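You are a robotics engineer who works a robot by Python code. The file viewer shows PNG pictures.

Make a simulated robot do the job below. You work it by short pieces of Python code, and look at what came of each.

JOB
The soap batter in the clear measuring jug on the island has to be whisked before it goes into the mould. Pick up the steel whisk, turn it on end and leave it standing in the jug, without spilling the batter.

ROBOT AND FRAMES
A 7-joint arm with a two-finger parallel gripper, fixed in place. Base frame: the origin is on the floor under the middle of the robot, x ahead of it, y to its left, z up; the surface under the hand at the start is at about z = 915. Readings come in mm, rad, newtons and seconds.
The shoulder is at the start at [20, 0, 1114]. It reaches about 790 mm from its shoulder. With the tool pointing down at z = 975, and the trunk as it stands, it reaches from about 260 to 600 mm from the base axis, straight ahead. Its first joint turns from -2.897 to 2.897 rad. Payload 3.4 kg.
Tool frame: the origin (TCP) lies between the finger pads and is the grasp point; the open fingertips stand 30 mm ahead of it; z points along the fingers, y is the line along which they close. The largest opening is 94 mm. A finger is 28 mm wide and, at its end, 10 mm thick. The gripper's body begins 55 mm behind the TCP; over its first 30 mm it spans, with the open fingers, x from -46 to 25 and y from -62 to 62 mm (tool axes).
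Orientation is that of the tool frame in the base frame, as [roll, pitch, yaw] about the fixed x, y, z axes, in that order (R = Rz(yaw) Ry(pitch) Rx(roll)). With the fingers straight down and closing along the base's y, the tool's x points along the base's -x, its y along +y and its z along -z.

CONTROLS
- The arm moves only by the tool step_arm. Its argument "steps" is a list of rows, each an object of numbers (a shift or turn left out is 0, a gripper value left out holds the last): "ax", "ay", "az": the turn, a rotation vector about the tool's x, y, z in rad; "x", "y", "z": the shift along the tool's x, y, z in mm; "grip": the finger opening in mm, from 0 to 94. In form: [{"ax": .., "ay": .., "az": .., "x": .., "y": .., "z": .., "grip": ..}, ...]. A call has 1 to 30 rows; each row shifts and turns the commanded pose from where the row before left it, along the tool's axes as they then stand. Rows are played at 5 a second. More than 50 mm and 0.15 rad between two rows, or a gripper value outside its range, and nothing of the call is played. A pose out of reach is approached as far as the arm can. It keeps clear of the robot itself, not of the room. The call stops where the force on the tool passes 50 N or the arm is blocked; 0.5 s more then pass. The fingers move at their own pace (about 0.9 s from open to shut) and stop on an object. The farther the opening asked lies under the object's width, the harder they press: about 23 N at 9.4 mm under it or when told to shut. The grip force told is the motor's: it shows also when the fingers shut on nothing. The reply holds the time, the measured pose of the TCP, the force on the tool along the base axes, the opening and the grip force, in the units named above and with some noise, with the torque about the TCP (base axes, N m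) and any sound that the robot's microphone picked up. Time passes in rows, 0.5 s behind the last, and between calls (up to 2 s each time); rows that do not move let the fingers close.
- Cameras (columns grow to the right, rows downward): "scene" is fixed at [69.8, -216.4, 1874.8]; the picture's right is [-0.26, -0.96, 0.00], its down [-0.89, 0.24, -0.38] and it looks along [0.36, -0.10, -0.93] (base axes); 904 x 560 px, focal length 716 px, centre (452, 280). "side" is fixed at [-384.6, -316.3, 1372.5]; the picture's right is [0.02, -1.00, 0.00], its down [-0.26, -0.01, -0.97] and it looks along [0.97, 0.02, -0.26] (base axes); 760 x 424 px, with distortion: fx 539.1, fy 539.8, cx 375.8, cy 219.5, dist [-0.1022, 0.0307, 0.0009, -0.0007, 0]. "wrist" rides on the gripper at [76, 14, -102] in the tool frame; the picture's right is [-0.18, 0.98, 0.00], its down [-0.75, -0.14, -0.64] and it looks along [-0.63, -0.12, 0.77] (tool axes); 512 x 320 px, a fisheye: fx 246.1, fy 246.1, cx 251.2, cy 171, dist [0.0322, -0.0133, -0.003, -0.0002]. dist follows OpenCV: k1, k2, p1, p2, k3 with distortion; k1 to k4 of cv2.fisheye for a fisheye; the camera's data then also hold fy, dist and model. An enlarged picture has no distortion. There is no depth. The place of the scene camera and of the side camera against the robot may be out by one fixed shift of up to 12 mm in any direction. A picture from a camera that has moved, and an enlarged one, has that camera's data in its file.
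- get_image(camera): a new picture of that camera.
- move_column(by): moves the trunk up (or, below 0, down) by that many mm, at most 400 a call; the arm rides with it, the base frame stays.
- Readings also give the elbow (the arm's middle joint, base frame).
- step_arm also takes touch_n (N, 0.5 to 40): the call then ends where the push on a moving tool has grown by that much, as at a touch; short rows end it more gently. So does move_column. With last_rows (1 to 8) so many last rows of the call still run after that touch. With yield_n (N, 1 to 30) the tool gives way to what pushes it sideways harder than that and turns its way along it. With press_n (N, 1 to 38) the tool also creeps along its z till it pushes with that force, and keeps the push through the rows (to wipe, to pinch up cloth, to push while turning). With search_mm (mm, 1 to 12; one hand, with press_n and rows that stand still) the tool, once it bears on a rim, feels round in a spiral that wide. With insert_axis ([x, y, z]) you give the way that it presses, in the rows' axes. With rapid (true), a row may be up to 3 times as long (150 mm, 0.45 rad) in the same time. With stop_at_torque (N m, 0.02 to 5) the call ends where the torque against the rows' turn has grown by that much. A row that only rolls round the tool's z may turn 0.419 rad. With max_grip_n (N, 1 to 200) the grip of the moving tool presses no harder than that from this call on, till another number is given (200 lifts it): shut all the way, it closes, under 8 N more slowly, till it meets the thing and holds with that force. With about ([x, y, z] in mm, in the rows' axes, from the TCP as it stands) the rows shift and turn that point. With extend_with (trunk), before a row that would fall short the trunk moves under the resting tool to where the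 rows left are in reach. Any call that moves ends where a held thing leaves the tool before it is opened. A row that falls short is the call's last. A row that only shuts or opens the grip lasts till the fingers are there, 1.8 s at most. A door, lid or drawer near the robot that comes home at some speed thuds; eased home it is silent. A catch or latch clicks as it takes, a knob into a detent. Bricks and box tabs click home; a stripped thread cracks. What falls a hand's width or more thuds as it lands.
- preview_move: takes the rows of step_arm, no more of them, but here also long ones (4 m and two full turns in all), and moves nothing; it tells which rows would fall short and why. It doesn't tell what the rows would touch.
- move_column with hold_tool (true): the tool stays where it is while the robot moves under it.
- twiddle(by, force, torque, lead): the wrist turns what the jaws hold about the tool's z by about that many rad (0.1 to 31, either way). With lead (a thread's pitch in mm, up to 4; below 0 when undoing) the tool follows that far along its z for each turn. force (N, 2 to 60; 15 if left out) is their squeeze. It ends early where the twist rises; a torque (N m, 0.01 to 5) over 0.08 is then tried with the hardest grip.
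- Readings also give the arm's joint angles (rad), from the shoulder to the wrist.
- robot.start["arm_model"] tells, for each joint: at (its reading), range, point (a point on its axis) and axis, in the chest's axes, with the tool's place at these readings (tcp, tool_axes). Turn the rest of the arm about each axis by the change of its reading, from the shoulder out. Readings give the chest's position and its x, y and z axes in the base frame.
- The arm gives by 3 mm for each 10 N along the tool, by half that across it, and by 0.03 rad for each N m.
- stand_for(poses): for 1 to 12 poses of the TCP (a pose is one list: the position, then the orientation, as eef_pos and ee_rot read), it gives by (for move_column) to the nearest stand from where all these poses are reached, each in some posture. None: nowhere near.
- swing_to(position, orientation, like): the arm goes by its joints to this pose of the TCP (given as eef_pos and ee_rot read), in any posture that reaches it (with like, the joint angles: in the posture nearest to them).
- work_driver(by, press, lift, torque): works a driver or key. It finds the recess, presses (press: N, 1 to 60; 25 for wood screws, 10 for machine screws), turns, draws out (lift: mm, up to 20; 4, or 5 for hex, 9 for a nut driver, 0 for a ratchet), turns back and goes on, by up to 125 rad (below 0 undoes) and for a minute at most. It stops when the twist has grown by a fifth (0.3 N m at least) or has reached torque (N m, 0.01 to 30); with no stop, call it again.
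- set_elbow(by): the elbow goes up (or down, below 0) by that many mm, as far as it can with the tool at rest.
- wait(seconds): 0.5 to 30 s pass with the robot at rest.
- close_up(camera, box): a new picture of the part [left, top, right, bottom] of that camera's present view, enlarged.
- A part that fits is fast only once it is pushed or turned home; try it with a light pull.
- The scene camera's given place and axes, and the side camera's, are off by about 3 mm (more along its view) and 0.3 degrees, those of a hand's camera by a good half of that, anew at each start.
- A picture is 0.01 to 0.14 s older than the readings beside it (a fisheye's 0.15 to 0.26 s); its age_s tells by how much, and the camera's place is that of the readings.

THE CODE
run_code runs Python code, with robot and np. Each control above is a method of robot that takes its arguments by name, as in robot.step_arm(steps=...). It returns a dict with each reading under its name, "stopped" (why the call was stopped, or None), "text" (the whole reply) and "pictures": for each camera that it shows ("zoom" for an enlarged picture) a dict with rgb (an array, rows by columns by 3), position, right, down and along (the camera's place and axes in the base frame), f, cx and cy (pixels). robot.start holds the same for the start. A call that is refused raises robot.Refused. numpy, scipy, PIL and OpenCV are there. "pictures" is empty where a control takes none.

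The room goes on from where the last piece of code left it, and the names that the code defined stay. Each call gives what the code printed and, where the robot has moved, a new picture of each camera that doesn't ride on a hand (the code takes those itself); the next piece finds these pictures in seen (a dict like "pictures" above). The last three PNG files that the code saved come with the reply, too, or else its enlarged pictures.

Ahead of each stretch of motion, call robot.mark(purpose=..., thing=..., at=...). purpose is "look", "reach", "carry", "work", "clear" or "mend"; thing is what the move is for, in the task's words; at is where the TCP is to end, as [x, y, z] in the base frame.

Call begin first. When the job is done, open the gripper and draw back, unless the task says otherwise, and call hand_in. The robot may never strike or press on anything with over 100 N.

Request:
begin()

```text
The code runs in /workdir/runs/start0.
time: 0.0
eef_pos: [364.8, -104.1, 1277.1]
ee_rot: [-3.141, -0.002, -3.141]
force: [-0.4, -0.4, -0.6]
wrist_torque: [0.01, 0.01, -0.02]
gripper_width: 94.1
grip_force: 0.0
joint angles: [0.281, 0.23, -0.012, 1.229, 0.026, 1.684, -0.319]
elbow: [122.7, -30.6, 1420.5]
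trunk travel left (down, up): [-234.0, 152.0]
chest position: [0.7, -0.3, 1113.7]
chest axes: [[1.0, 0.0002, -0.0011], [-0.0002, 1.0, -0.0004], [0.0011, 0.0004, 1.0]]
at 0 s; pictures: scene, side
```

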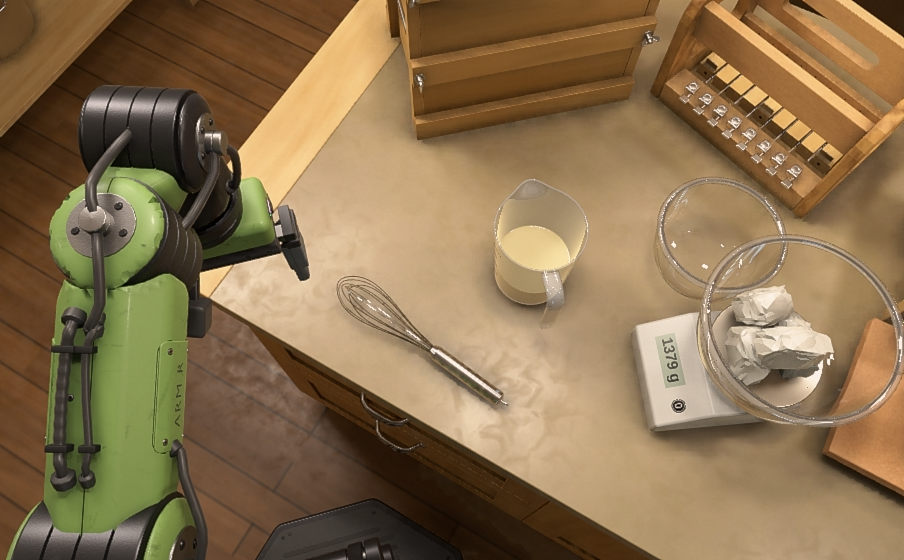

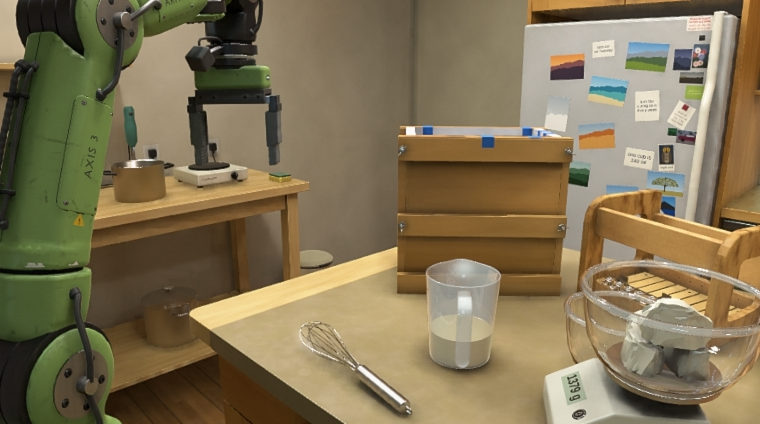

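```python
import json
print({k:v for k,v in robot.start.items() if k not in ('pictures',)})
for k,v in robot.start['pictures'].items():
    print(k,{a:b for a,b in v.items() if a!='rgb'})
z1=robot.close_up(camera='scene',box=[320,255,530,425])
z2=robot.close_up(camera='scene',box=[460,165,630,335])
z3=robot.close_up(camera='side',box=[280,240,520,424])
for z in (z1,z2,z3):
    print({a:b for a,b in z['pictures']['zoom'].items() if a!='rgb'}, z['pictures']['zoom']['rgb'].shape)
```

```text
{'stopped': None, 'text': 'time: 0.0\neef_pos: [364.8, -104.1, 1277.1]\nee_rot: [-3.141, -0.002, -3.141]\nforce: [-0.4, -0.4, -0.6]\nwrist_torque: [0.01, 0.01, -0.02]\ngripper_width: 94.1\ngrip_force: 0.0\njoint angles: [0.281, 0.23, -0.012, 1.229, 0.026, 1.684, -0.319]\nelbow: [122.7, -30.6, 1420.5]\ntrunk travel left (down, up): [-234.0, 152.0]\nchest position: [0.7, -0.3, 1113.7]\nchest axes: [[1.0, 0.0002, -0.0011], [-0.0002, 1.0, -0.0004], [0.0011, 0.0004, 1.0]]', 'time': 0.0, 'eef_pos': [364.8, -104.1, 1277.1], 'ee_rot': [-3.141, -0.002, -3.141], 'force': [-0.4, -0.4, -0.6], 'wrist_torque': [0.01, 0.01, -0.02], 'gripper_width': 94.1, 'grip_force': 0.0, 'joint angles': [0.281, 0.23, -0.012, 1.229, 0.026, 1.684, -0.319], 'elbow': [122.7, -30.6, 1420.5], 'trunk travel left (down, up)': [-234.0, 152.0], 'chest position': [0.7, -0.3, 1113.7], 'chest axes': [[1.0, 0.0002, -0.0011], [-0.0002, 1.0, -0.0004], [0.0011, 0.0004, 1.0]], 'arm_model': {'at': [0.2817, 0.22986, -0.01169, 1.22801, 0.02635, 1.68354, -0.31957], 'range': [[-2.86234, 2.86234], [-1.46608, 2.05949], [-2.56563, 2.56563], [0.03491, 2.56563], [-1.46608, 1.46608], [-2.00713, 2.00713], [-3.00197, 3.00197]], 'point': [[18.9, -0.4, -153.5], [18.7, -0.4, 0.8], [39.8, -6.6, 94.8], [121.0, -30.7, 306.5], [293.5, -82.6, 361.8], [361.2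, -105.0, 369.9], [361.3, -104.9, 299.9]], 'axis': [[0.0011, 0.0004, -1.0], [0.2779, 0.9606, 0.0007], [0.2178, -0.0637, 0.9739], [0.2889, 0.9574, -0.002], [0.1081, -0.0347, -0.9935], [0.3139, 0.9495, 0.001], [0.0013, 0.0007, -1.0]], 'slides': [False, False, False, False, False, False, False], 'tcp': [361.5, -104.9, 164.9], 'tool_axes': [[-1.0, -0.0002, -0.0013], [-0.0002, 1.0, 0.0007], [0.0013, 0.0007, -1.0]]}}
scene {'position': array([  69.8, -216.4, 1874.8]), 'right': array([-0.2645, -0.9644,  0.    ]), 'down': array([-0.8927,  0.2449, -0.3783]), 'along': array([ 0.3648, -0.1001, -0.9257]), 'f': 716.0, 'cx': 452.0, 'cy': 280.0, 'age_s': 0.079}
wrist {'position': array([ 289. ,  -89.8, 1380.8]), 'right': array([1.842e-01, 9.829e-01, 6.000e-04]), 'down': array([ 0.7542, -0.1417,  0.6412]), 'along': array([ 0.6303, -0.1176, -0.7674]), 'f': 246.1, 'cx': 251.2, 'cy': 171.0, 'fy': 246.1, 'dist': array([ 0.0322, -0.0133, -0.003 , -0.0002]), 'model': 'fisheye', 'age_s': 0.246}
side {'position': array([-384.6, -316.3, 1372.5]), 'right': array([ 0.0245, -0.9997,  0.    ]), 'down': array([-0.2596, -0.0064, -0.9657]), 'along': array([ 0.9654,  0.0237, -0.2597]), 'f': 539.1, 'cx': 375.8, 'cy': 219.5, 'fy': 539.8, 'dist': array([-0.1022,  0.0307,  0.0009, -0.0007,  0.    ]), 'model': 'radial', 'age_s': 0.094}
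{'position': array([  69.8, -216.4, 1874.8]), 'right': array([-0.2645, -0.9644,  0.    ]), 'down': array([-0.8927,  0.2449, -0.3783]), 'along': array([ 0.3648, -0.1001, -0.9257]), 'f': 2358.7, 'cx': 540.9, 'cy': 82.4, 'age_s': 0.079} (560, 904, 3)
{'position': array([  69.8, -216.4, 1874.8]), 'right': array([-0.2645, -0.9644,  0.    ]), 'down': array([-0.8927,  0.2449, -0.3783]), 'along': array([ 0.3648, -0.1001, -0.9257]), 'f': 2358.7, 'cx': 145.6, 'cy': 378.8, 'age_s': 0.079} (560, 904, 3)
{'position': array([-384.6, -316.3, 1372.5]), 'right': array([ 0.0245, -0.9997,  0.    ]), 'down': array([-0.2596, -0.0064, -0.9657]), 'along': array([ 0.9654,  0.0237, -0.2597]), 'f': 1208.7, 'cx': 323.8, 'cy': -46.1, 'age_s': 0.094} (422, 760, 3)
at 0 s; pictures: 002_zoom.png, 003_zoom.png, 004_zoom.png
```

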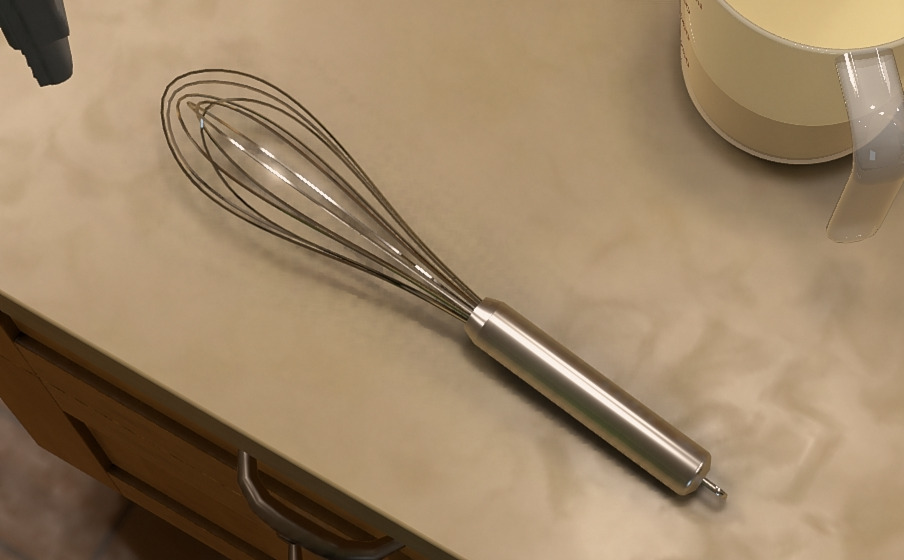

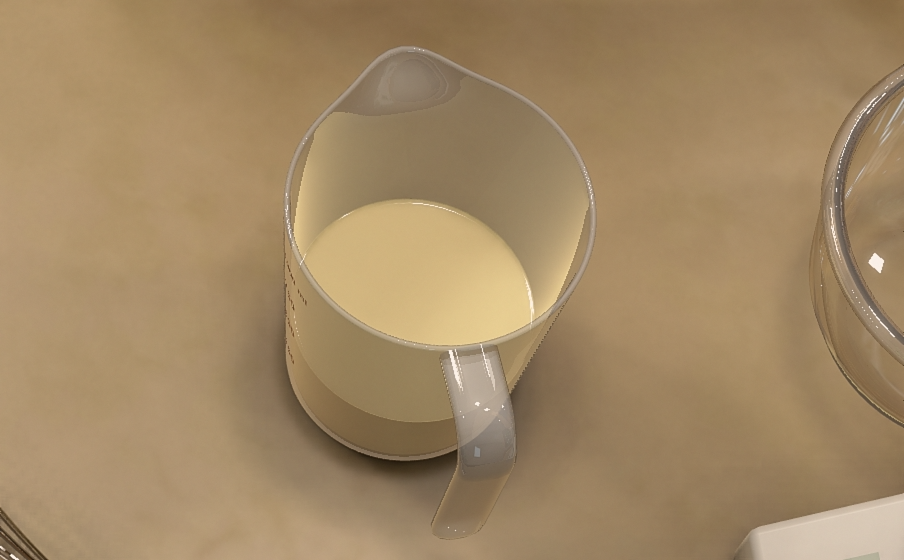

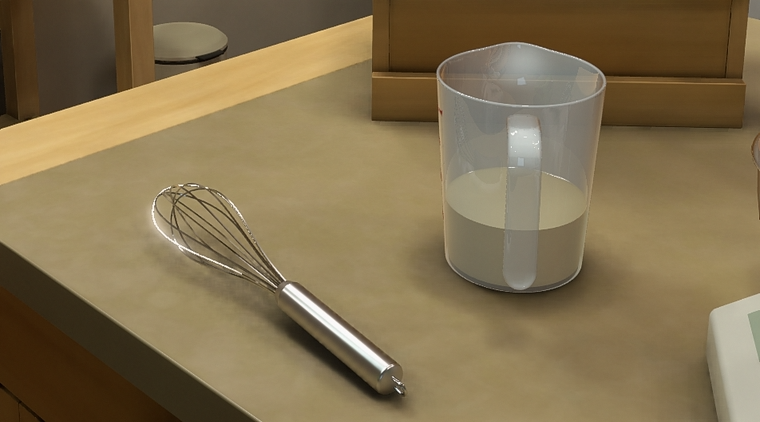

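```python
import cv2
from PIL import Image
from scipy.spatial.transform import Rotation as Rot
def ray(c,u,v):
    if c.get('model')=='fisheye':
        K=np.array([[c['f'],0,c['cx']],[0,c['fy'],c['cy']],[0,0,1.]])
        x,y=cv2.fisheye.undistortPoints(np.array([[[u,v]]],float),K,np.array(c['dist'],float))[0,0]
    elif 'dist' in c:
        K=np.array([[c['f'],0,c['cx']],[0,c['fy'],c['cy']],[0,0,1.]])
        x,y=cv2.undistortPoints(np.array([[[u,v]]],float),K,np.array(c['dist'],float))[0,0]
    else:
        x=(u-c['cx'])/c['f'];y=(v-c['cy'])/c['f']
    d=np.array(c['right'])*x+np.array(c['down'])*y+np.array(c['along'])
    return np.array(c['position'],float),d/np.linalg.norm(d)
def proj(c,P):
    P=np.atleast_2d(np.array(P,float))-c['position']
    Q=np.stack([P@c['right'],P@c['down'],P@c['along']],1)
    if 'dist' in c:
        K=np.array([[c['f'],0,c['cx']],[0,c['fy'],c['cy']],[0,0,1.]])
        if c.get('model')=='fisheye':
            return cv2.fisheye.projectPoints(Q[None],np.zeros(3),np.zeros(3),K,np.array(c['dist'],float))[0][0]
        return cv2.projectPoints(Q,np.zeros(3),np.zeros(3),K,np.array(c['dist'],float))[0][:,0]
    return np.stack([Q[:,0]/Q[:,2]*c['f']+c['cx'],Q[:,1]/Q[:,2]*c['f']+c['cy']],1)
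def onz(c,u,v,z):
    o,d=ray(c,u,v);return o+d*(z-o[2])/d[2]
def tri(*obs):
    A=np.zeros((3,3));b=np.zeros(3);rs=[]
    for c,u,v in obs:
        o,d=ray(c,u,v);M=np.eye(3)-np.outer(d,d);A+=M;b+=M@o;rs.append((o,M))
    P=np.linalg.solve(A,b)
    return P.round(1),[round(np.linalg.norm(M@(P-o)),1) for o,M in rs]
c1,c2,c3=[z['pictures']['zoom'] for z in (z1,z2,z3)]
print('handle end',tri((c1,699,477),(c3,391,379)))
print('ring',tri((c1,724,494),(c3,403,391)))
print('handle start',tri((c1,478,313),(c3,282,288)))
print('tip',tri((c1,178,90),(c3,165,193)))
print('spout',tri((c2,405,47),(c3,517,43)))
print('handle root top',tri((c2,470,350),(c3,523,117)))
print('handle low end',tri((c2,452,537),(c3,519,289)))
for z in (915,):
    print(onz(c2,400,460,z),onz(c3,513,292,z))
Image.fromarray(robot.start['pictures']['wrist']['rgb']).resize((1024,640)).save('w0.png')
z4=robot.close_up(camera='side',box=[400,250,530,380])
z5=robot.close_up(camera='side',box=[290,310,430,424])
c4,c5=[z['pictures']['zoom'] for z in (z4,z5)]
Image.fromarray(c4['rgb']).save('c4.png');Image.fromarray(c5['rgb']).save('c5.png')
```

```text
handle end (array([ 258.7, -337.9,  931.5]), [np.float64(3.5), np.float64(3.5)])
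ring (array([ 249.7, -345.4,  929.6]), [np.float64(3.0), np.float64(3.0)])
handle start (array([ 346.1, -267.7,  941.1]), [np.float64(2.4), np.float64(2.4)])
tip (array([ 472.8, -169.4,  948. ]), [np.float64(2.1), np.float64(2.1)])
spout (array([ 498.2, -441.5, 1064.7]), [np.float64(1.7), np.float64(1.7)])
handle root top (array([ 371.4, -428.5, 1056.4]), [np.float64(2.6), np.float64(2.6)])
handle low end (array([ 333. , -423.8,  949.9]), [np.float64(4.1), np.float64(4.1)])
[ 382.20038183 -416.47912383  915.        ] [ 389.62036875 -432.50402825  915.        ]
at 0 s; pictures: w0.png, c4.png, c5.png
```

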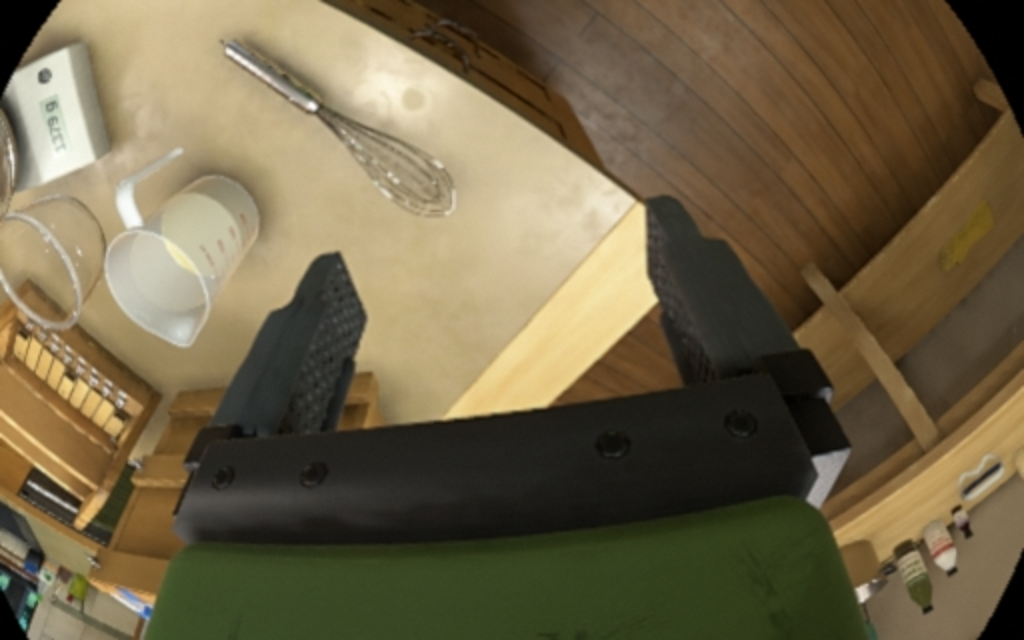

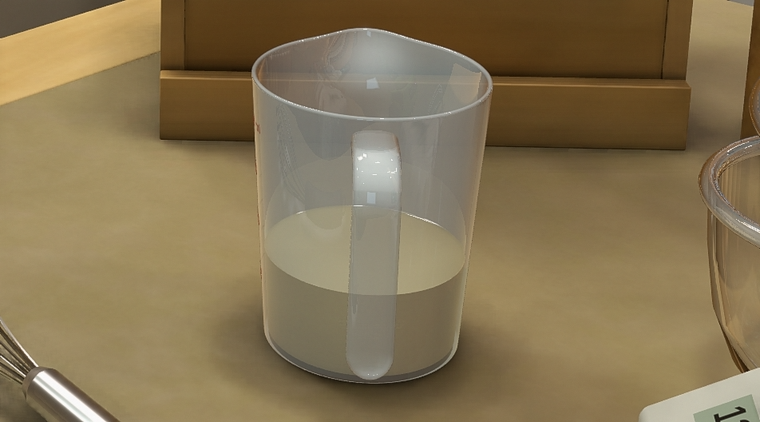

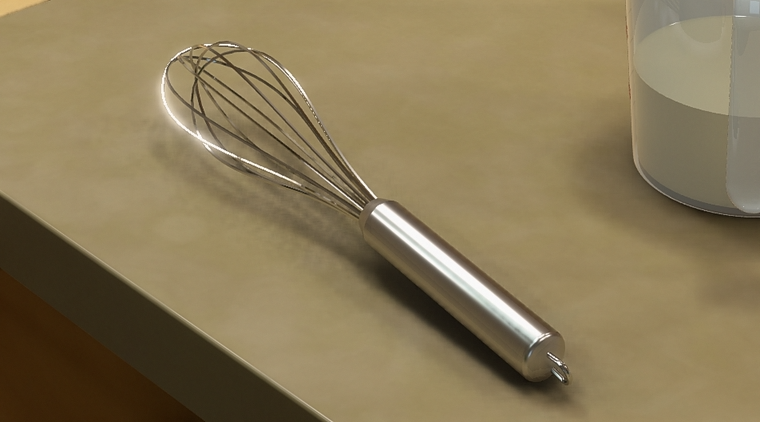

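```python
z6=robot.close_up(camera='wrist',box=[100,5,240,120])
z7=robot.close_up(camera='wrist',box=[40,65,150,185])
c6,c7=[z['pictures']['zoom'] for z in (z6,z7)]
for c in (c6,c7): print({a:b for a,b in c.items() if a!='rgb'},c['rgb'].shape)
Image.fromarray(c6['rgb']).resize((1024,640),Image.LANCZOS).save('c6.png');Image.fromarray(c7['rgb']).resize((1024,640),Image.LANCZOS).save('c7.png')
z8=robot.close_up(camera='side',box=[150,0,330,180]);c8=z8['pictures']['zoom'];Image.fromarray(c8['rgb']).save('c8.png')
```

```text
{'position': array([ 289. ,  -89.8, 1380.8]), 'right': array([1.842e-01, 9.829e-01, 6.000e-04]), 'down': array([ 0.7542, -0.1417,  0.6412]), 'along': array([ 0.6303, -0.1176, -0.7674]), 'f': 640.8, 'cx': 541.5, 'cy': 620.5, 'age_s': 0.246} (512, 512, 3)
{'position': array([ 289. ,  -89.8, 1380.8]), 'right': array([1.842e-01, 9.829e-01, 6.000e-04]), 'down': array([ 0.7542, -0.1417,  0.6412]), 'along': array([ 0.6303, -0.1176, -0.7674]), 'f': 637.5, 'cx': 788.6, 'cy': 429.9, 'age_s': 0.246} (512, 512, 3)
at 0 s; pictures: c6.png, c7.png, c8.png
```

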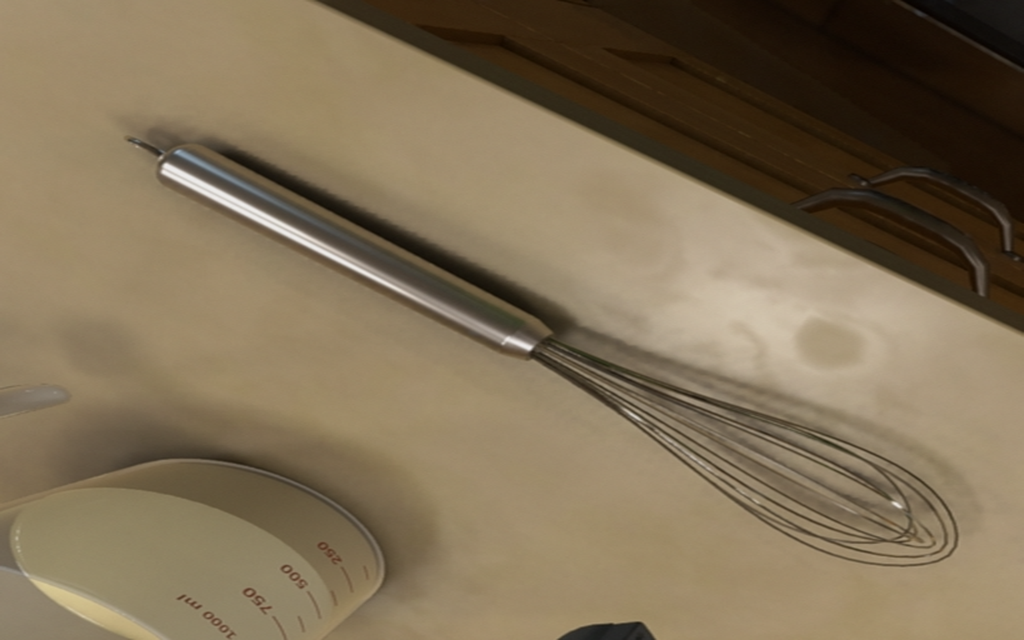

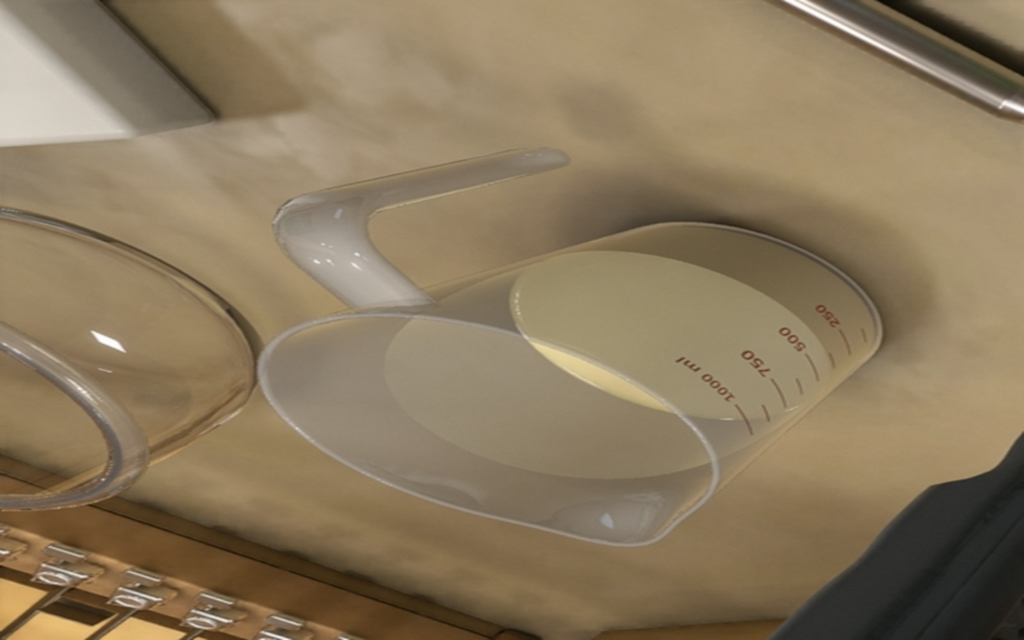

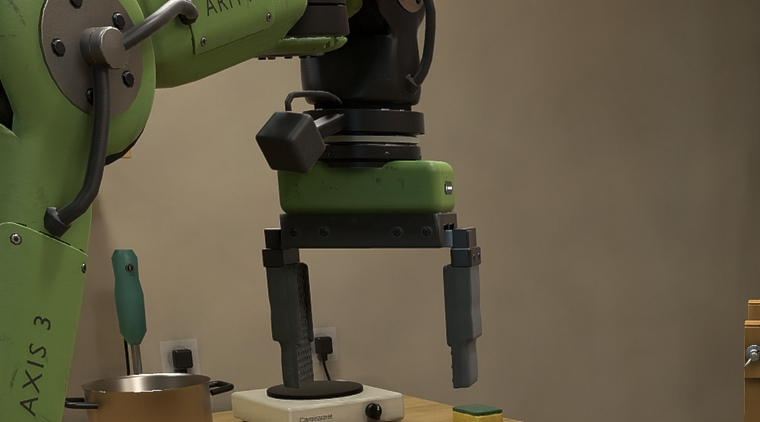

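```python
def W(c,u,v): return (c,u/2,v/1.25)
pts={'ring':[(c1,725,494),(c5,567,378),W(c6,127,139)],
'hend':[(c1,699,477),(c5,546,357),W(c6,170,160)],
'hstart':[(c1,476,312),(c5,372,213),W(c6,540,347)],
'tip':[(c1,176,88),(c5,182,52),W(c6,950,553)],
'spout':[(c2,405,47),(c4,366,29),W(c7,640,545)],
'hlow':[(c2,452,537),(c4,371,378),W(c7,570,158)]}
for k,o in pts.items():
    print(k,'all',tri(*o),'sc+side',tri(o[0],o[1]),'sc+wr',tri(o[0],o[2]),'side+wr',tri(o[1],o[2]))
from scipy.optimize import least_squares
def shifted(c,s): d=dict(c);d['position']=c['position']+s;return d
names=list(pts)
def res(p):
    s1=p[0:3]+p[3:6];s2=p[0:3]+p[6:9];r=[]
    for i,k in enumerate(names):
        P=p[9+3*i:12+3*i]
        for (c,u,v),s in zip(pts[k],(s1,s2,np.zeros(3))):
            o,d=ray(shifted(c,s),u,v);r+=list((np.eye(3)-np.outer(d,d))@(P-o)/1.0)
    r+=list(p[0:3]/7)+list(p[3:9]/5)
    return np.array(r)
p0=np.concatenate([np.zeros(9)]+[tri(*pts[k])[0] for k in names])
sol=least_squares(res,p0);p=sol.x
print(p[:9].round(1));print(dict(zip(names,p[9:].reshape(-1,3).round(1))));print(np.abs(sol.fun).max())
S1=p[0:3]+p[3:6];S2=p[0:3]+p[6:9]
# fingertips check
for sgn in (1,-1):
    P=np.array([364.8,-104.1+sgn*52,1277.1-30]);print(P,proj(c8,P),proj(shifted(c8,S2),P),proj(c1,P),proj(shifted(c1,S1),P))
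```

```text
ring all (array([ 250.2, -347.1,  930. ]), [np.float64(4.4), np.float64(2.0), np.float64(3.0)]) sc+side (array([ 249.7, -346. ,  928.9]), [np.float64(3.1), np.float64(3.1)]) sc+wr (array([ 249.9, -343. ,  939.5]), [np.float64(2.8), np.float64(2.8)]) side+wr (array([ 251.1, -349.8,  929. ]), [np.float64(0.9), np.float64(0.9)])
hend all (array([ 259.2, -339. ,  932.5]), [np.float64(4.7), np.float64(2.4), np.float64(2.8)]) sc+side (array([ 258.7, -338. ,  931.5]), [np.float64(3.5), np.float64(3.5)]) sc+wr (array([ 258.7, -334.6,  942.4]), [np.float64(2.8), np.float64(2.8)]) side+wr (array([ 260.1, -341.9,  931.5]), [np.float64(0.5), np.float64(0.5)])
hstart all (array([ 347.1, -268.8,  940.6]), [np.float64(4.1), np.float64(2.0), np.float64(2.5)]) sc+side (array([ 347.4, -267.7,  939.1]), [np.float64(2.9), np.float64(2.9)]) sc+wr (array([ 344.3, -264.7,  954.4]), [np.float64(1.9), np.float64(1.9)]) side+wr (array([ 347.8, -271.1,  939.7]), [np.float64(0.6), np.float64(0.6)])
tip all (array([ 471.2, -170. ,  952.4]), [np.float64(3.1), np.float64(1.8), np.float64(1.4)]) sc+side (array([ 472.6, -169.2,  951.1]), [np.float64(2.3), np.float64(2.3)]) sc+wr (array([ 463.3, -167.9,  970.9]), [np.float64(0.2), np.float64(0.2)]) side+wr (array([ 471.2, -171.7,  952. ]), [np.float64(0.1), np.float64(0.1)])
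spout all (array([ 498.6, -441.4, 1063.9]), [np.float64(1.3), np.float64(2.2), np.float64(1.0)]) sc+side (array([ 498.1, -441.5, 1064.9]), [np.float64(1.7), np.float64(1.7)]) sc+wr (array([ 498.3, -440.1, 1063.8]), [np.float64(0.3), np.float64(0.3)]) side+wr (array([ 499.2, -442.4, 1063.6]), [np.float64(1.5), np.float64(1.5)])
hlow all (array([ 337.3, -424.9,  946.4]), [np.float64(5.4), np.float64(5.0), np.float64(2.6)]) sc+side (array([ 333. , -424.3,  950.1]), [np.float64(4.6), np.float64(4.6)]) sc+wr (array([ 336.6, -421. ,  948.6]), [np.float64(3.3), np.float64(3.3)]) side+wr (array([ 340.8, -428.5,  944.7]), [np.float64(2.3), np.float64(2.3)])
[ 2.9 -4.3 -4.6 -0.5 -4.   0.6  2.   1.8 -3. ]
{'ring': array([ 251.3, -351.7,  925.1]), 'hend': array([ 260.3, -343.6,  927.5]), 'hstart': array([ 349.1, -273.4,  934.3]), 'tip': array([ 475.2, -174.1,  944.5]), 'spout': array([ 501.9, -446.9, 1058.1]), 'hlow': array([ 339. , -429.8,  941.2])}
2.060100875868785
[ 364.8  -52.1 1247.1] [[303.02636082 390.82877421]] [[295.46916805 380.06408102]] [[-288.84642284  132.74890583]] [[-321.28635035  142.71881033]]
[ 364.8 -156.1 1247.1] [[467.61155096 391.50300196]] [[461.47777856 380.70901467]] [[70.36087992 43.97717746]] [[41.28003019 53.08692535]]
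at 0 s; pictures: none, as the robot has not moved
```

```python
C1,C2=shifted(c1,S1),shifted(c2,S1);S2b=S2+np.array([0,0,2.]);C3,C4,C5=[shifted(c,S2b) for c in (c3,c4,c5)]
def fitcircle(obs,p0,fixz=None):
    def r(p):
        z=p[2] if fixz is None else fixz
        th=np.linspace(0,2*np.pi,1440)
        P=np.stack([p[0]+p[3]*np.cos(th),p[1]+p[3]*np.sin(th),z+0*th],1)
        out=[]
        for c,u,v in obs:
            o,d=ray(c,u,v);Q=P-o;e=np.linalg.norm(Q-np.outer(Q@d,d),axis=1).min()
            X=o+d*(z-o[2])/d[2]
            out.append(e*np.sign(np.hypot(X[0]-p[0],X[1]-p[1])-p[3]))
        return out
    s=least_squares(r,p0,diff_step=1e-4);return s.x.round(1),np.round(s.fun,1)
rim=[(C2,288,200),(C2,297,155),(C2,303,265),(C2,350,320),(C2,430,346),(C2,520,332),(C2,575,280),(C2,594,215),(C2,575,150),(C2,540,108),
(C4,253,72),(C4,280,101),(C4,330,115),(C4,380,119),(C4,440,114),(C4,480,99),(C4,492,83),(C4,465,57),(C4,280,47),
W(c7,262,370),W(c7,320,320),W(c7,420,316),W(c7,560,348),W(c7,670,408),W(c7,716,470),W(c7,320,445),W(c7,420,495)]
print('rim',fitcircle(rim,[434,-440,1060,56]))
base=[(C2,295,395),(C2,330,438),(C2,400,461),(C2,445,455),(C4,268,340),(C4,300,369),(C4,360,383),(C4,420,376),(C4,452,357),W(c7,690,222),W(c7,790,245),W(c7,860,290),W(c7,884,332)]
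print('base',fitcircle(base,[434,-440,917,48]))
liq=[(C2,320,232),(C2,400,200),(C2,480,222),(C2,525,275),(C2,400,421),(C2,330,390),(C4,267,250),(C4,300,282),(C4,340,292),(C4,420,290),(C4,465,258),(C4,420,217),(C4,330,207)]
print('liq',fitcircle(liq,[434,-440,975,50]))
A=np.array([260.3,-343.6,928]);B=np.array([475.2,-174.1,945.5]);d=(B-A)/np.linalg.norm(B-A);print(d,np.linalg.norm(B-A))
def prof(c,u,v):
    o,r=ray(c,u,v);n=np.cross(d,r);n/=np.linalg.norm(n);s=np.linalg.lstsq(np.stack([d,-r],1),o-A,rcond=None)[0][0];return round(s,1),round((o-A)@n,1)
for uv in [(600,372),(572,412),(700,448),(672,489),(503,303),(474,342),(250,73),(290,95),(330,135),(380,200),(430,260),(215,69),(162,110),(170,155),(200,195),(260,228),(340,260),(410,293)]:
    print(uv,prof(C1,*uv))
sc=shifted(robot.start['pictures']['scene'],S1);sd=shifted(robot.start['pictures']['side'],S2b)
print('mould',onz(sc,417,139,915),onz(sc,630,98,915),onz(sd,398,293,915),onz(sd,561,295,915))
print('mould top',tri((sc,412,2),(sd,402,151)))
print('big bowl', onz(sc,698,330,1060),onz(sc,790,237,1060))
```

```text
rim (array([ 430.1, -439.2, 1060.7,   58.6]), array([-0.8, -0.3, -0.6,  0.4, -0.6,  0.3, -0.1,  0.5,  0.5,  1. ,  0.8,
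        1.1,  0.4, -0.3, -0.9, -1.2, -0. , -0.2,  0.1, -0.2,  0.4,  0.5,
        0.4, -0.5,  0. , -0.7, -0.5]))
base (array([ 429.7, -438.6,  918.5,   50.3]), array([ 0.5,  0.8,  0.1,  0.2, -0.8,  0.8,  0.5, -0.2, -0.2, -0.4, -0.9,
       -0.9,  0.5]))
liq (array([ 430. , -438.7,  966.1,   50.9]), array([ 0.8, -0.1, -0.3, -0.2,  0.2,  0.3, -1. ,  0.7, -0.1, -0.6,  0.3,
        0.2, -0.4]))
[0.78356324 0.61802684 0.06380808] 274.25993145189835
(600, 372) (np.float64(58.2), np.float64(-10.0))
(572, 412) (np.float64(57.9), np.float64(9.8))
(700, 448) (np.float64(7.4), np.float64(-9.2))
(672, 489) (np.float64(7.0), np.float64(10.8))
(503, 303) (np.float64(107.1), np.float64(-9.3))
(474, 342) (np.float64(107.3), np.float64(10.6))
(250, 73) (np.float64(251.7), np.float64(-24.3))
(290, 95) (np.float64(232.0), np.float64(-26.8))
(330, 135) (np.float64(207.9), np.float64(-23.1))
(380, 200) (np.float64(174.3), np.float64(-13.5))
(430, 260) (np.float64(142.3), np.float64(-5.8))
(215, 69) (np.float64(265.0), np.float64(-17.0))
(162, 110) (np.float64(272.8), np.float64(10.2))
(170, 155) (np.float64(258.1), np.float64(23.4))
(200, 195) (np.float64(237.2), np.float64(29.3))
(260, 228) (np.float64(208.1), np.float64(25.4))
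(340, 260) (np.float64(172.8), np.float64(16.3))
(410, 293) (np.float64(140.9), np.float64(10.1))
mould [ 693.82155593 -338.23885951  915.        ] [ 678.2893989  -687.93759256  915.        ] [ 695.21125971 -340.03707488  915.        ] [ 688.24239288 -689.85730883  915.        ]
mould top (array([ 677.4, -343.4, 1222. ]), [np.float64(1.0), np.float64(1.0)])
big bowl [ 252.44387027 -577.47329055 1060.        ] [ 335.84954784 -736.50924572 1060.        ]
at 0 s; pictures: none, as the robot has not moved
```

```python
def RM(e): return Rot.from_euler('xyz',e).as_matrix()
def EU(R): return list(Rot.from_matrix(R).as_euler('xyz'))
def pose(r): return np.array(r['eef_pos'],float),RM(r['ee_rot'])
def rows_from(p,R,poses,grips=None):
    out=[]
    for i,(q,Q) in enumerate(poses):
        s=R.T@(q-p);a=Rot.from_matrix(R.T@Q).as_rotvec()
        row=dict(x=float(s[0]),y=float(s[1]),z=float(s[2]),ax=float(a[0]),ay=float(a[1]),az=float(a[2]))
        if grips is not None and grips[i] is not None: row['grip']=float(grips[i])
        out.append(row);p,R=q,Q
    return out
def slerp(R0,R1,t): return R0@Rot.from_rotvec(t*Rot.from_matrix(R0.T@R1).as_rotvec()).as_matrix()
def mx(rows): return [round(np.linalg.norm([r['x'],r['y'],r['z']]),1) for r in rows],[round(np.linalg.norm([r['ax'],r['ay'],r['az']]),3) for r in rows]
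def ss(t): t=np.clip(t,0,1);return t*t*(3-2*t)
xg=-d;yg=np.cross([0,0,-1.],xg);yg/=np.linalg.norm(yg);zg=np.cross(xg,yg);Rg=np.stack([xg,yg,zg],1)
H=A+d*58;Pg=H-zg*18
print(Rg.round(3),H,Pg)
J=np.array([430,-439.,0])
def Rup(az,lean=0):
    h=np.array([np.cos(az),np.sin(az),0]);k=np.array([0,0,1.])
    z=np.cos(lean)*h-np.sin(lean)*k;x=np.sin(lean)*h+np.cos(lean)*k
    return np.stack([x,np.cross(z,x),z],1)
p0,R0=pose(robot.start)
tipT=np.array([-216,0,18.])
for azd in (-60,-75,-90):
    az=np.radians(azd);Ru=Rup(az);Rl=Rup(az,np.radians(18))
    P1=J+[0,0,1095]-Ru@tipT;P2=J+[0,0,930]-Ru@tipT;P3=J+[0,0,920]-Rl@tipT
    ps=[(Pg-zg*70,Rg),(Pg,Rg),(Pg+[0,0,80],Rg),(P1,Ru),(P2,Ru),(P3,Rl),(P3-Rl[:,2]*90,Rl)]
    print(azd,P1,P2,P3)
    print(robot.preview_move(steps=rows_from(p0,R0,ps))['text'])
    print(robot.stand_for(poses=[list(map(float,q))+list(map(float,EU(Q))) for q,Q in ps])['text'])
```

```text
[[-0.784 -0.619  0.05 ]
 [-0.618  0.785  0.04 ]
 [-0.064  0.    -0.998]] [ 305.74666782 -307.75444302  931.70086871] [ 304.84487212 -308.46572441  949.6641881 ]
-60 [ 421.         -423.41154273 1311.        ] [ 421.         -423.41154273 1146.        ] [ 454.81432675 -481.97967468 1130.99051342]
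every row is in reach
solution.py:74: UserWarning: Gimbal lock detected. Setting third angle to zero since it is not possible to uniquely determine all angles.
by: 0.0
-75 [ 425.34125719 -421.61333513 1311.        ] [ 425.34125719 -421.61333513 1146.        ] [ 442.84484071 -486.93759813 1130.99051342]
every row is in reach
by: 0.0
-90 [ 430. -421. 1311.] [ 430. -421. 1146.] [ 430.         -488.62865349 1130.99051342]
every row is in reach
by: 100.0
at 0 s; pictures: scene, side
```

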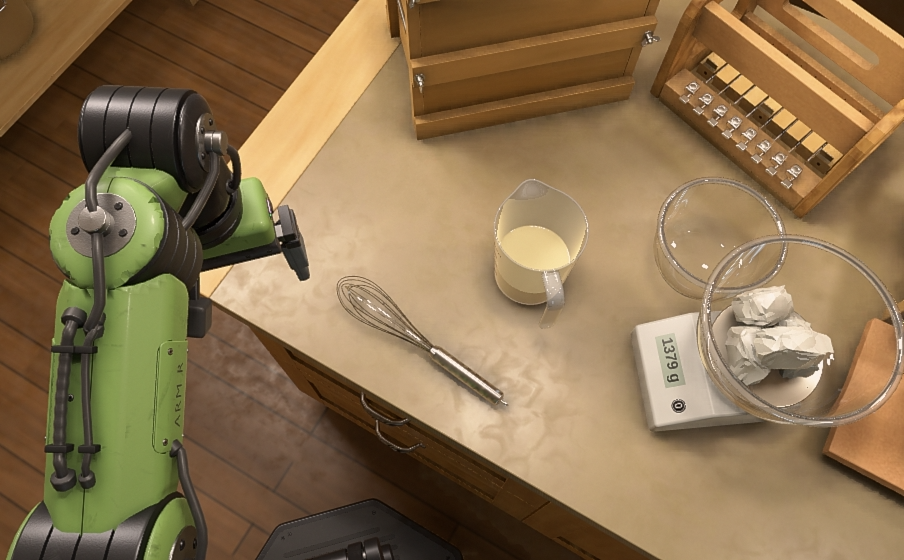

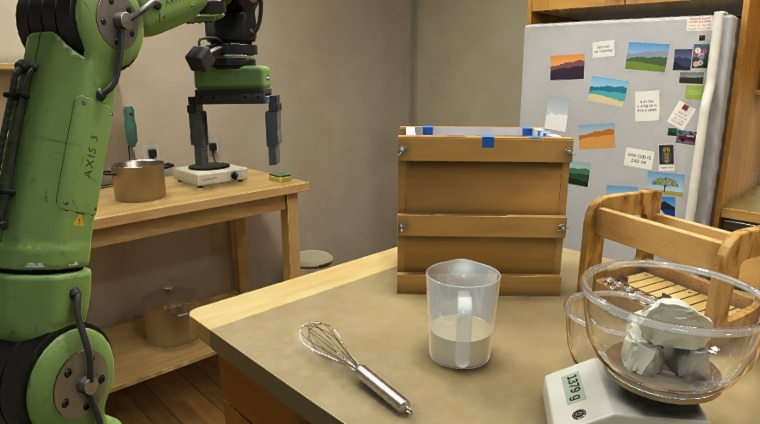

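```python
Ppre=Pg-zg*65
def bez(P,t):
    P=[np.array(q,float) for q in P]
    while len(P)>1: P=[(1-t)*a+t*b for a,b in zip(P[:-1],P[1:])]
    return P[0]
n=12
ts=[0.5*ss((i+1)/n)+0.5*(i+1)/n for i in range(n)]
ps=[(bez([p0,Ppre-zg*110,Ppre],t),slerp(R0,Rg,min(1,t*1.1))) for t in ts]
rows=rows_from(p0,R0,ps,[None]*4+[56]+[None]*(n-5));print(mx(rows))
robot.mark(purpose='reach',thing='steel whisk',at=[float(v) for v in Pg])
r=robot.step_arm(steps=rows);print(r['text']);print(Ppre,EU(Rg))
w=robot.get_image(camera='wrist')['pictures']['wrist']
def show(c,name,P=None,sc=2):
    im=cv2.resize(np.ascontiguousarray(c['rgb']),None,fx=sc,fy=sc,interpolation=cv2.INTER_CUBIC)
    if P is not None:
        for u,v in proj(c,P):
            if abs(u)<5000 and abs(v)<5000: cv2.circle(im,(int(round(u*sc)),int(round(v*sc))),2,(255,0,0),-1)
    Image.fromarray(im).save(name)
show(w,'w1.png',[A+d*s for s in (0,58,113,274)])
zw=robot.close_up(camera='wrist',box=[150,10,350,210])['pictures']['zoom'];show(zw,'w1z.png',[A+d*s for s in (0,30,58,85,113,274)],2)
```

```text
([np.float64(27.2), np.float64(34.6), np.float64(39.0), np.float64(40.6), np.float64(39.8), np.float64(37.2), np.float64(33.4), np.float64(28.9), np.float64(24.4), np.float64(20.0), np.float64(15.8), np.float64(11.4)], [np.float64(0.038), np.float64(0.051), np.float64(0.061), np.float64(0.069), np.float64(0.074), np.float64(0.076), np.float64(0.076), np.float64(0.074), np.float64(0.069), np.float64(0.061), np.float64(0.022), np.float64(0.0)])
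time: 2.9
eef_pos: [301.9, -311.3, 1014.4]
ee_rot: [-3.14, 0.061, -2.473]
force: [0.5, -0.7, -0.4]
wrist_torque: [0.02, 0.01, 0.04]
gripper_width: 55.8
grip_force: 0.2
joint angles: [0.723, 0.592, -0.29, 1.719, -0.333, 0.826, -1.386]
elbow: [171.4, -143.0, 1365.6]
joints allow a turn about the tool's z of: [4.712, -1.745]
trunk travel left (down, up): [-234.0, 152.0]
chest position: [1.4, -0.2, 1114.1]
chest axes: [[1.0, 0.0, -0.0013], [0.0, 1.0, 0.0004], [0.0013, -0.0004, 1.0]]
[ 301.58838768 -311.03424052 1014.53173032] [np.float64(3.1415926535897927), np.float64(0.06385145960536232), np.float64(-2.473756023909623)]
at 3 s; pictures: scene, side, w1.png, w1z.png
```

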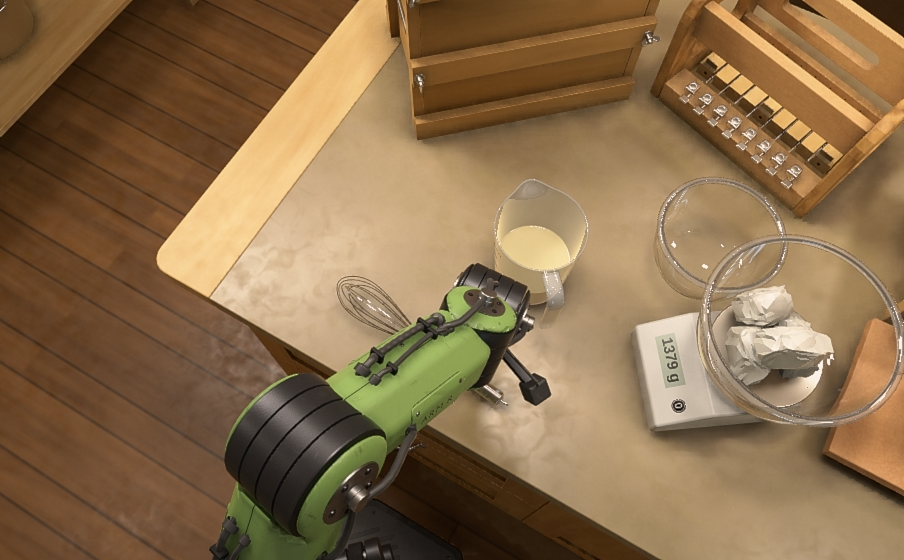

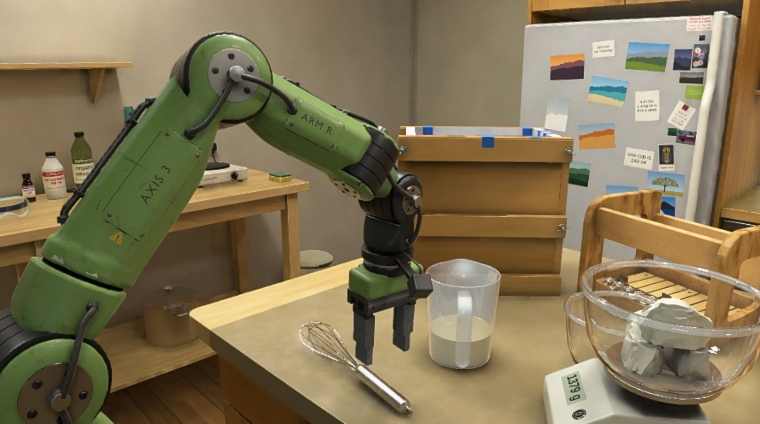

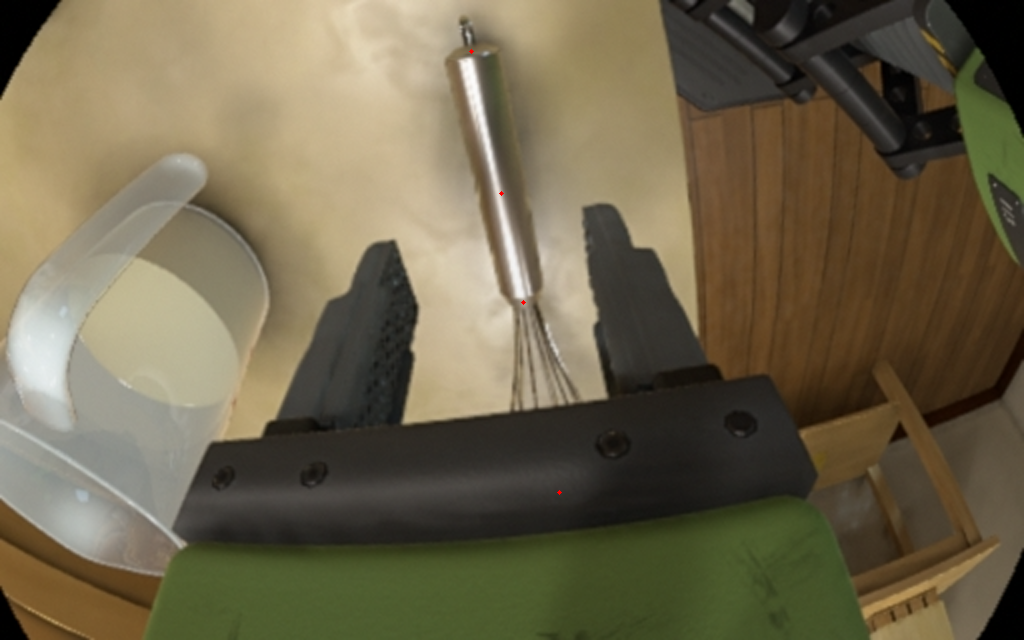

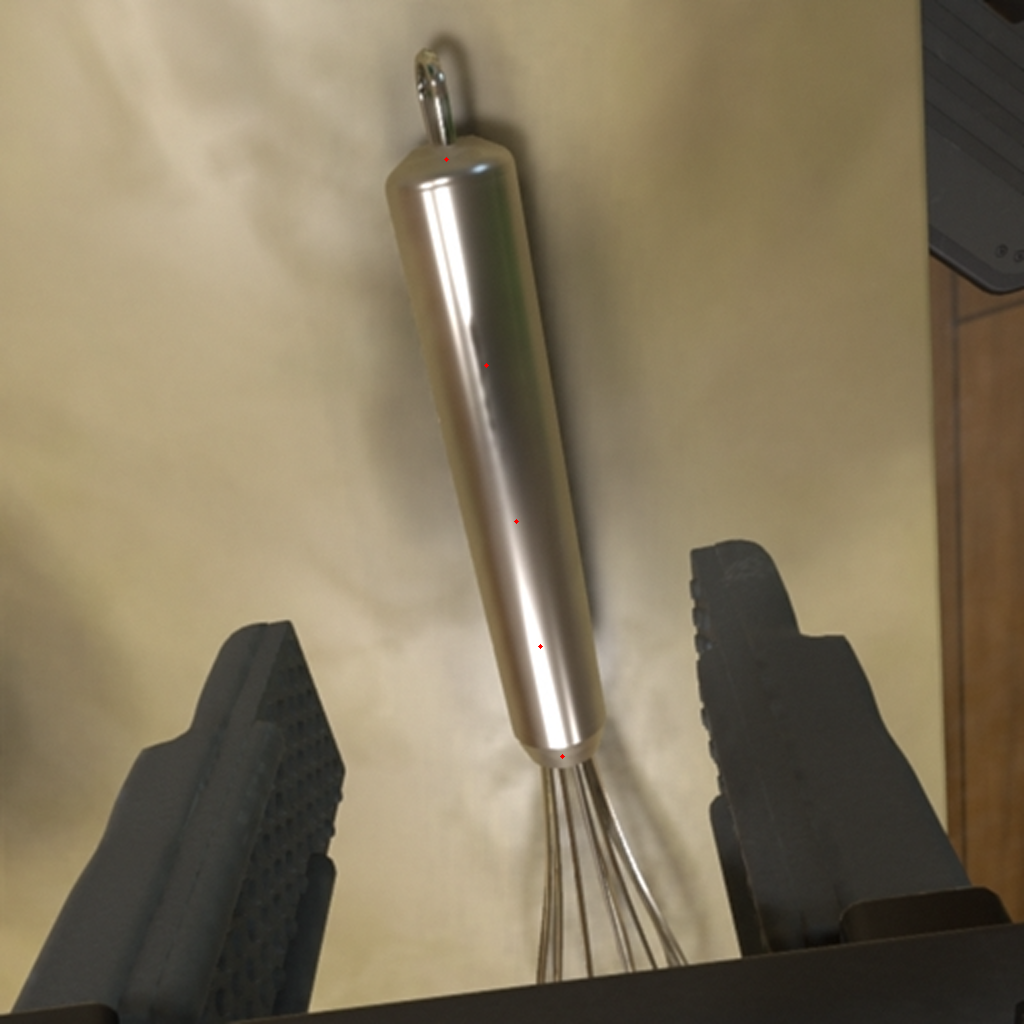

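```python
ps=[(Ppre+(Pg-Ppre)*t,Rg) for t in (0.25,0.55,0.8,0.94,1)]
rows=rows_from(Ppre,Rg,ps)+[{'grip':0}]
r=robot.step_arm(steps=rows);print(r['text']);print(Pg)
w=robot.get_image(camera='wrist')['pictures']['wrist'];show(w,'w2.png',[A+d*s for s in (0,58,113,274)])
zs=robot.close_up(camera='side',box=[290,310,450,424])['pictures']['zoom'];show(shifted(zs,S2b),'s2.png',[A+d*s for s in (0,58,113,274)],1.5)
```

```text
time: 5.9
eef_pos: [304.1, -308.5, 948.6]
ee_rot: [3.141, 0.061, -2.473]
force: [-0.2, 0.8, -1.3]
wrist_torque: [-0.03, 0.0, 0.0]
gripper_width: 19.5
grip_force: 23.1
joint angles: [0.714, 0.719, -0.29, 1.778, -0.318, 0.642, -1.408]
elbow: [193.7, -161.8, 1336.2]
joints allow a turn about the tool's z of: [4.712, -1.745]
trunk travel left (down, up): [-234.0, 152.0]
chest position: [1.3, -0.2, 1114.1]
chest axes: [[1.0, 0.0, -0.0011], [0.0, 1.0, 0.0005], [0.0011, -0.0005, 1.0]]
[ 304.84487212 -308.46572441  949.6641881 ]
at 6 s; pictures: scene, side, w2.png, s2.png
```

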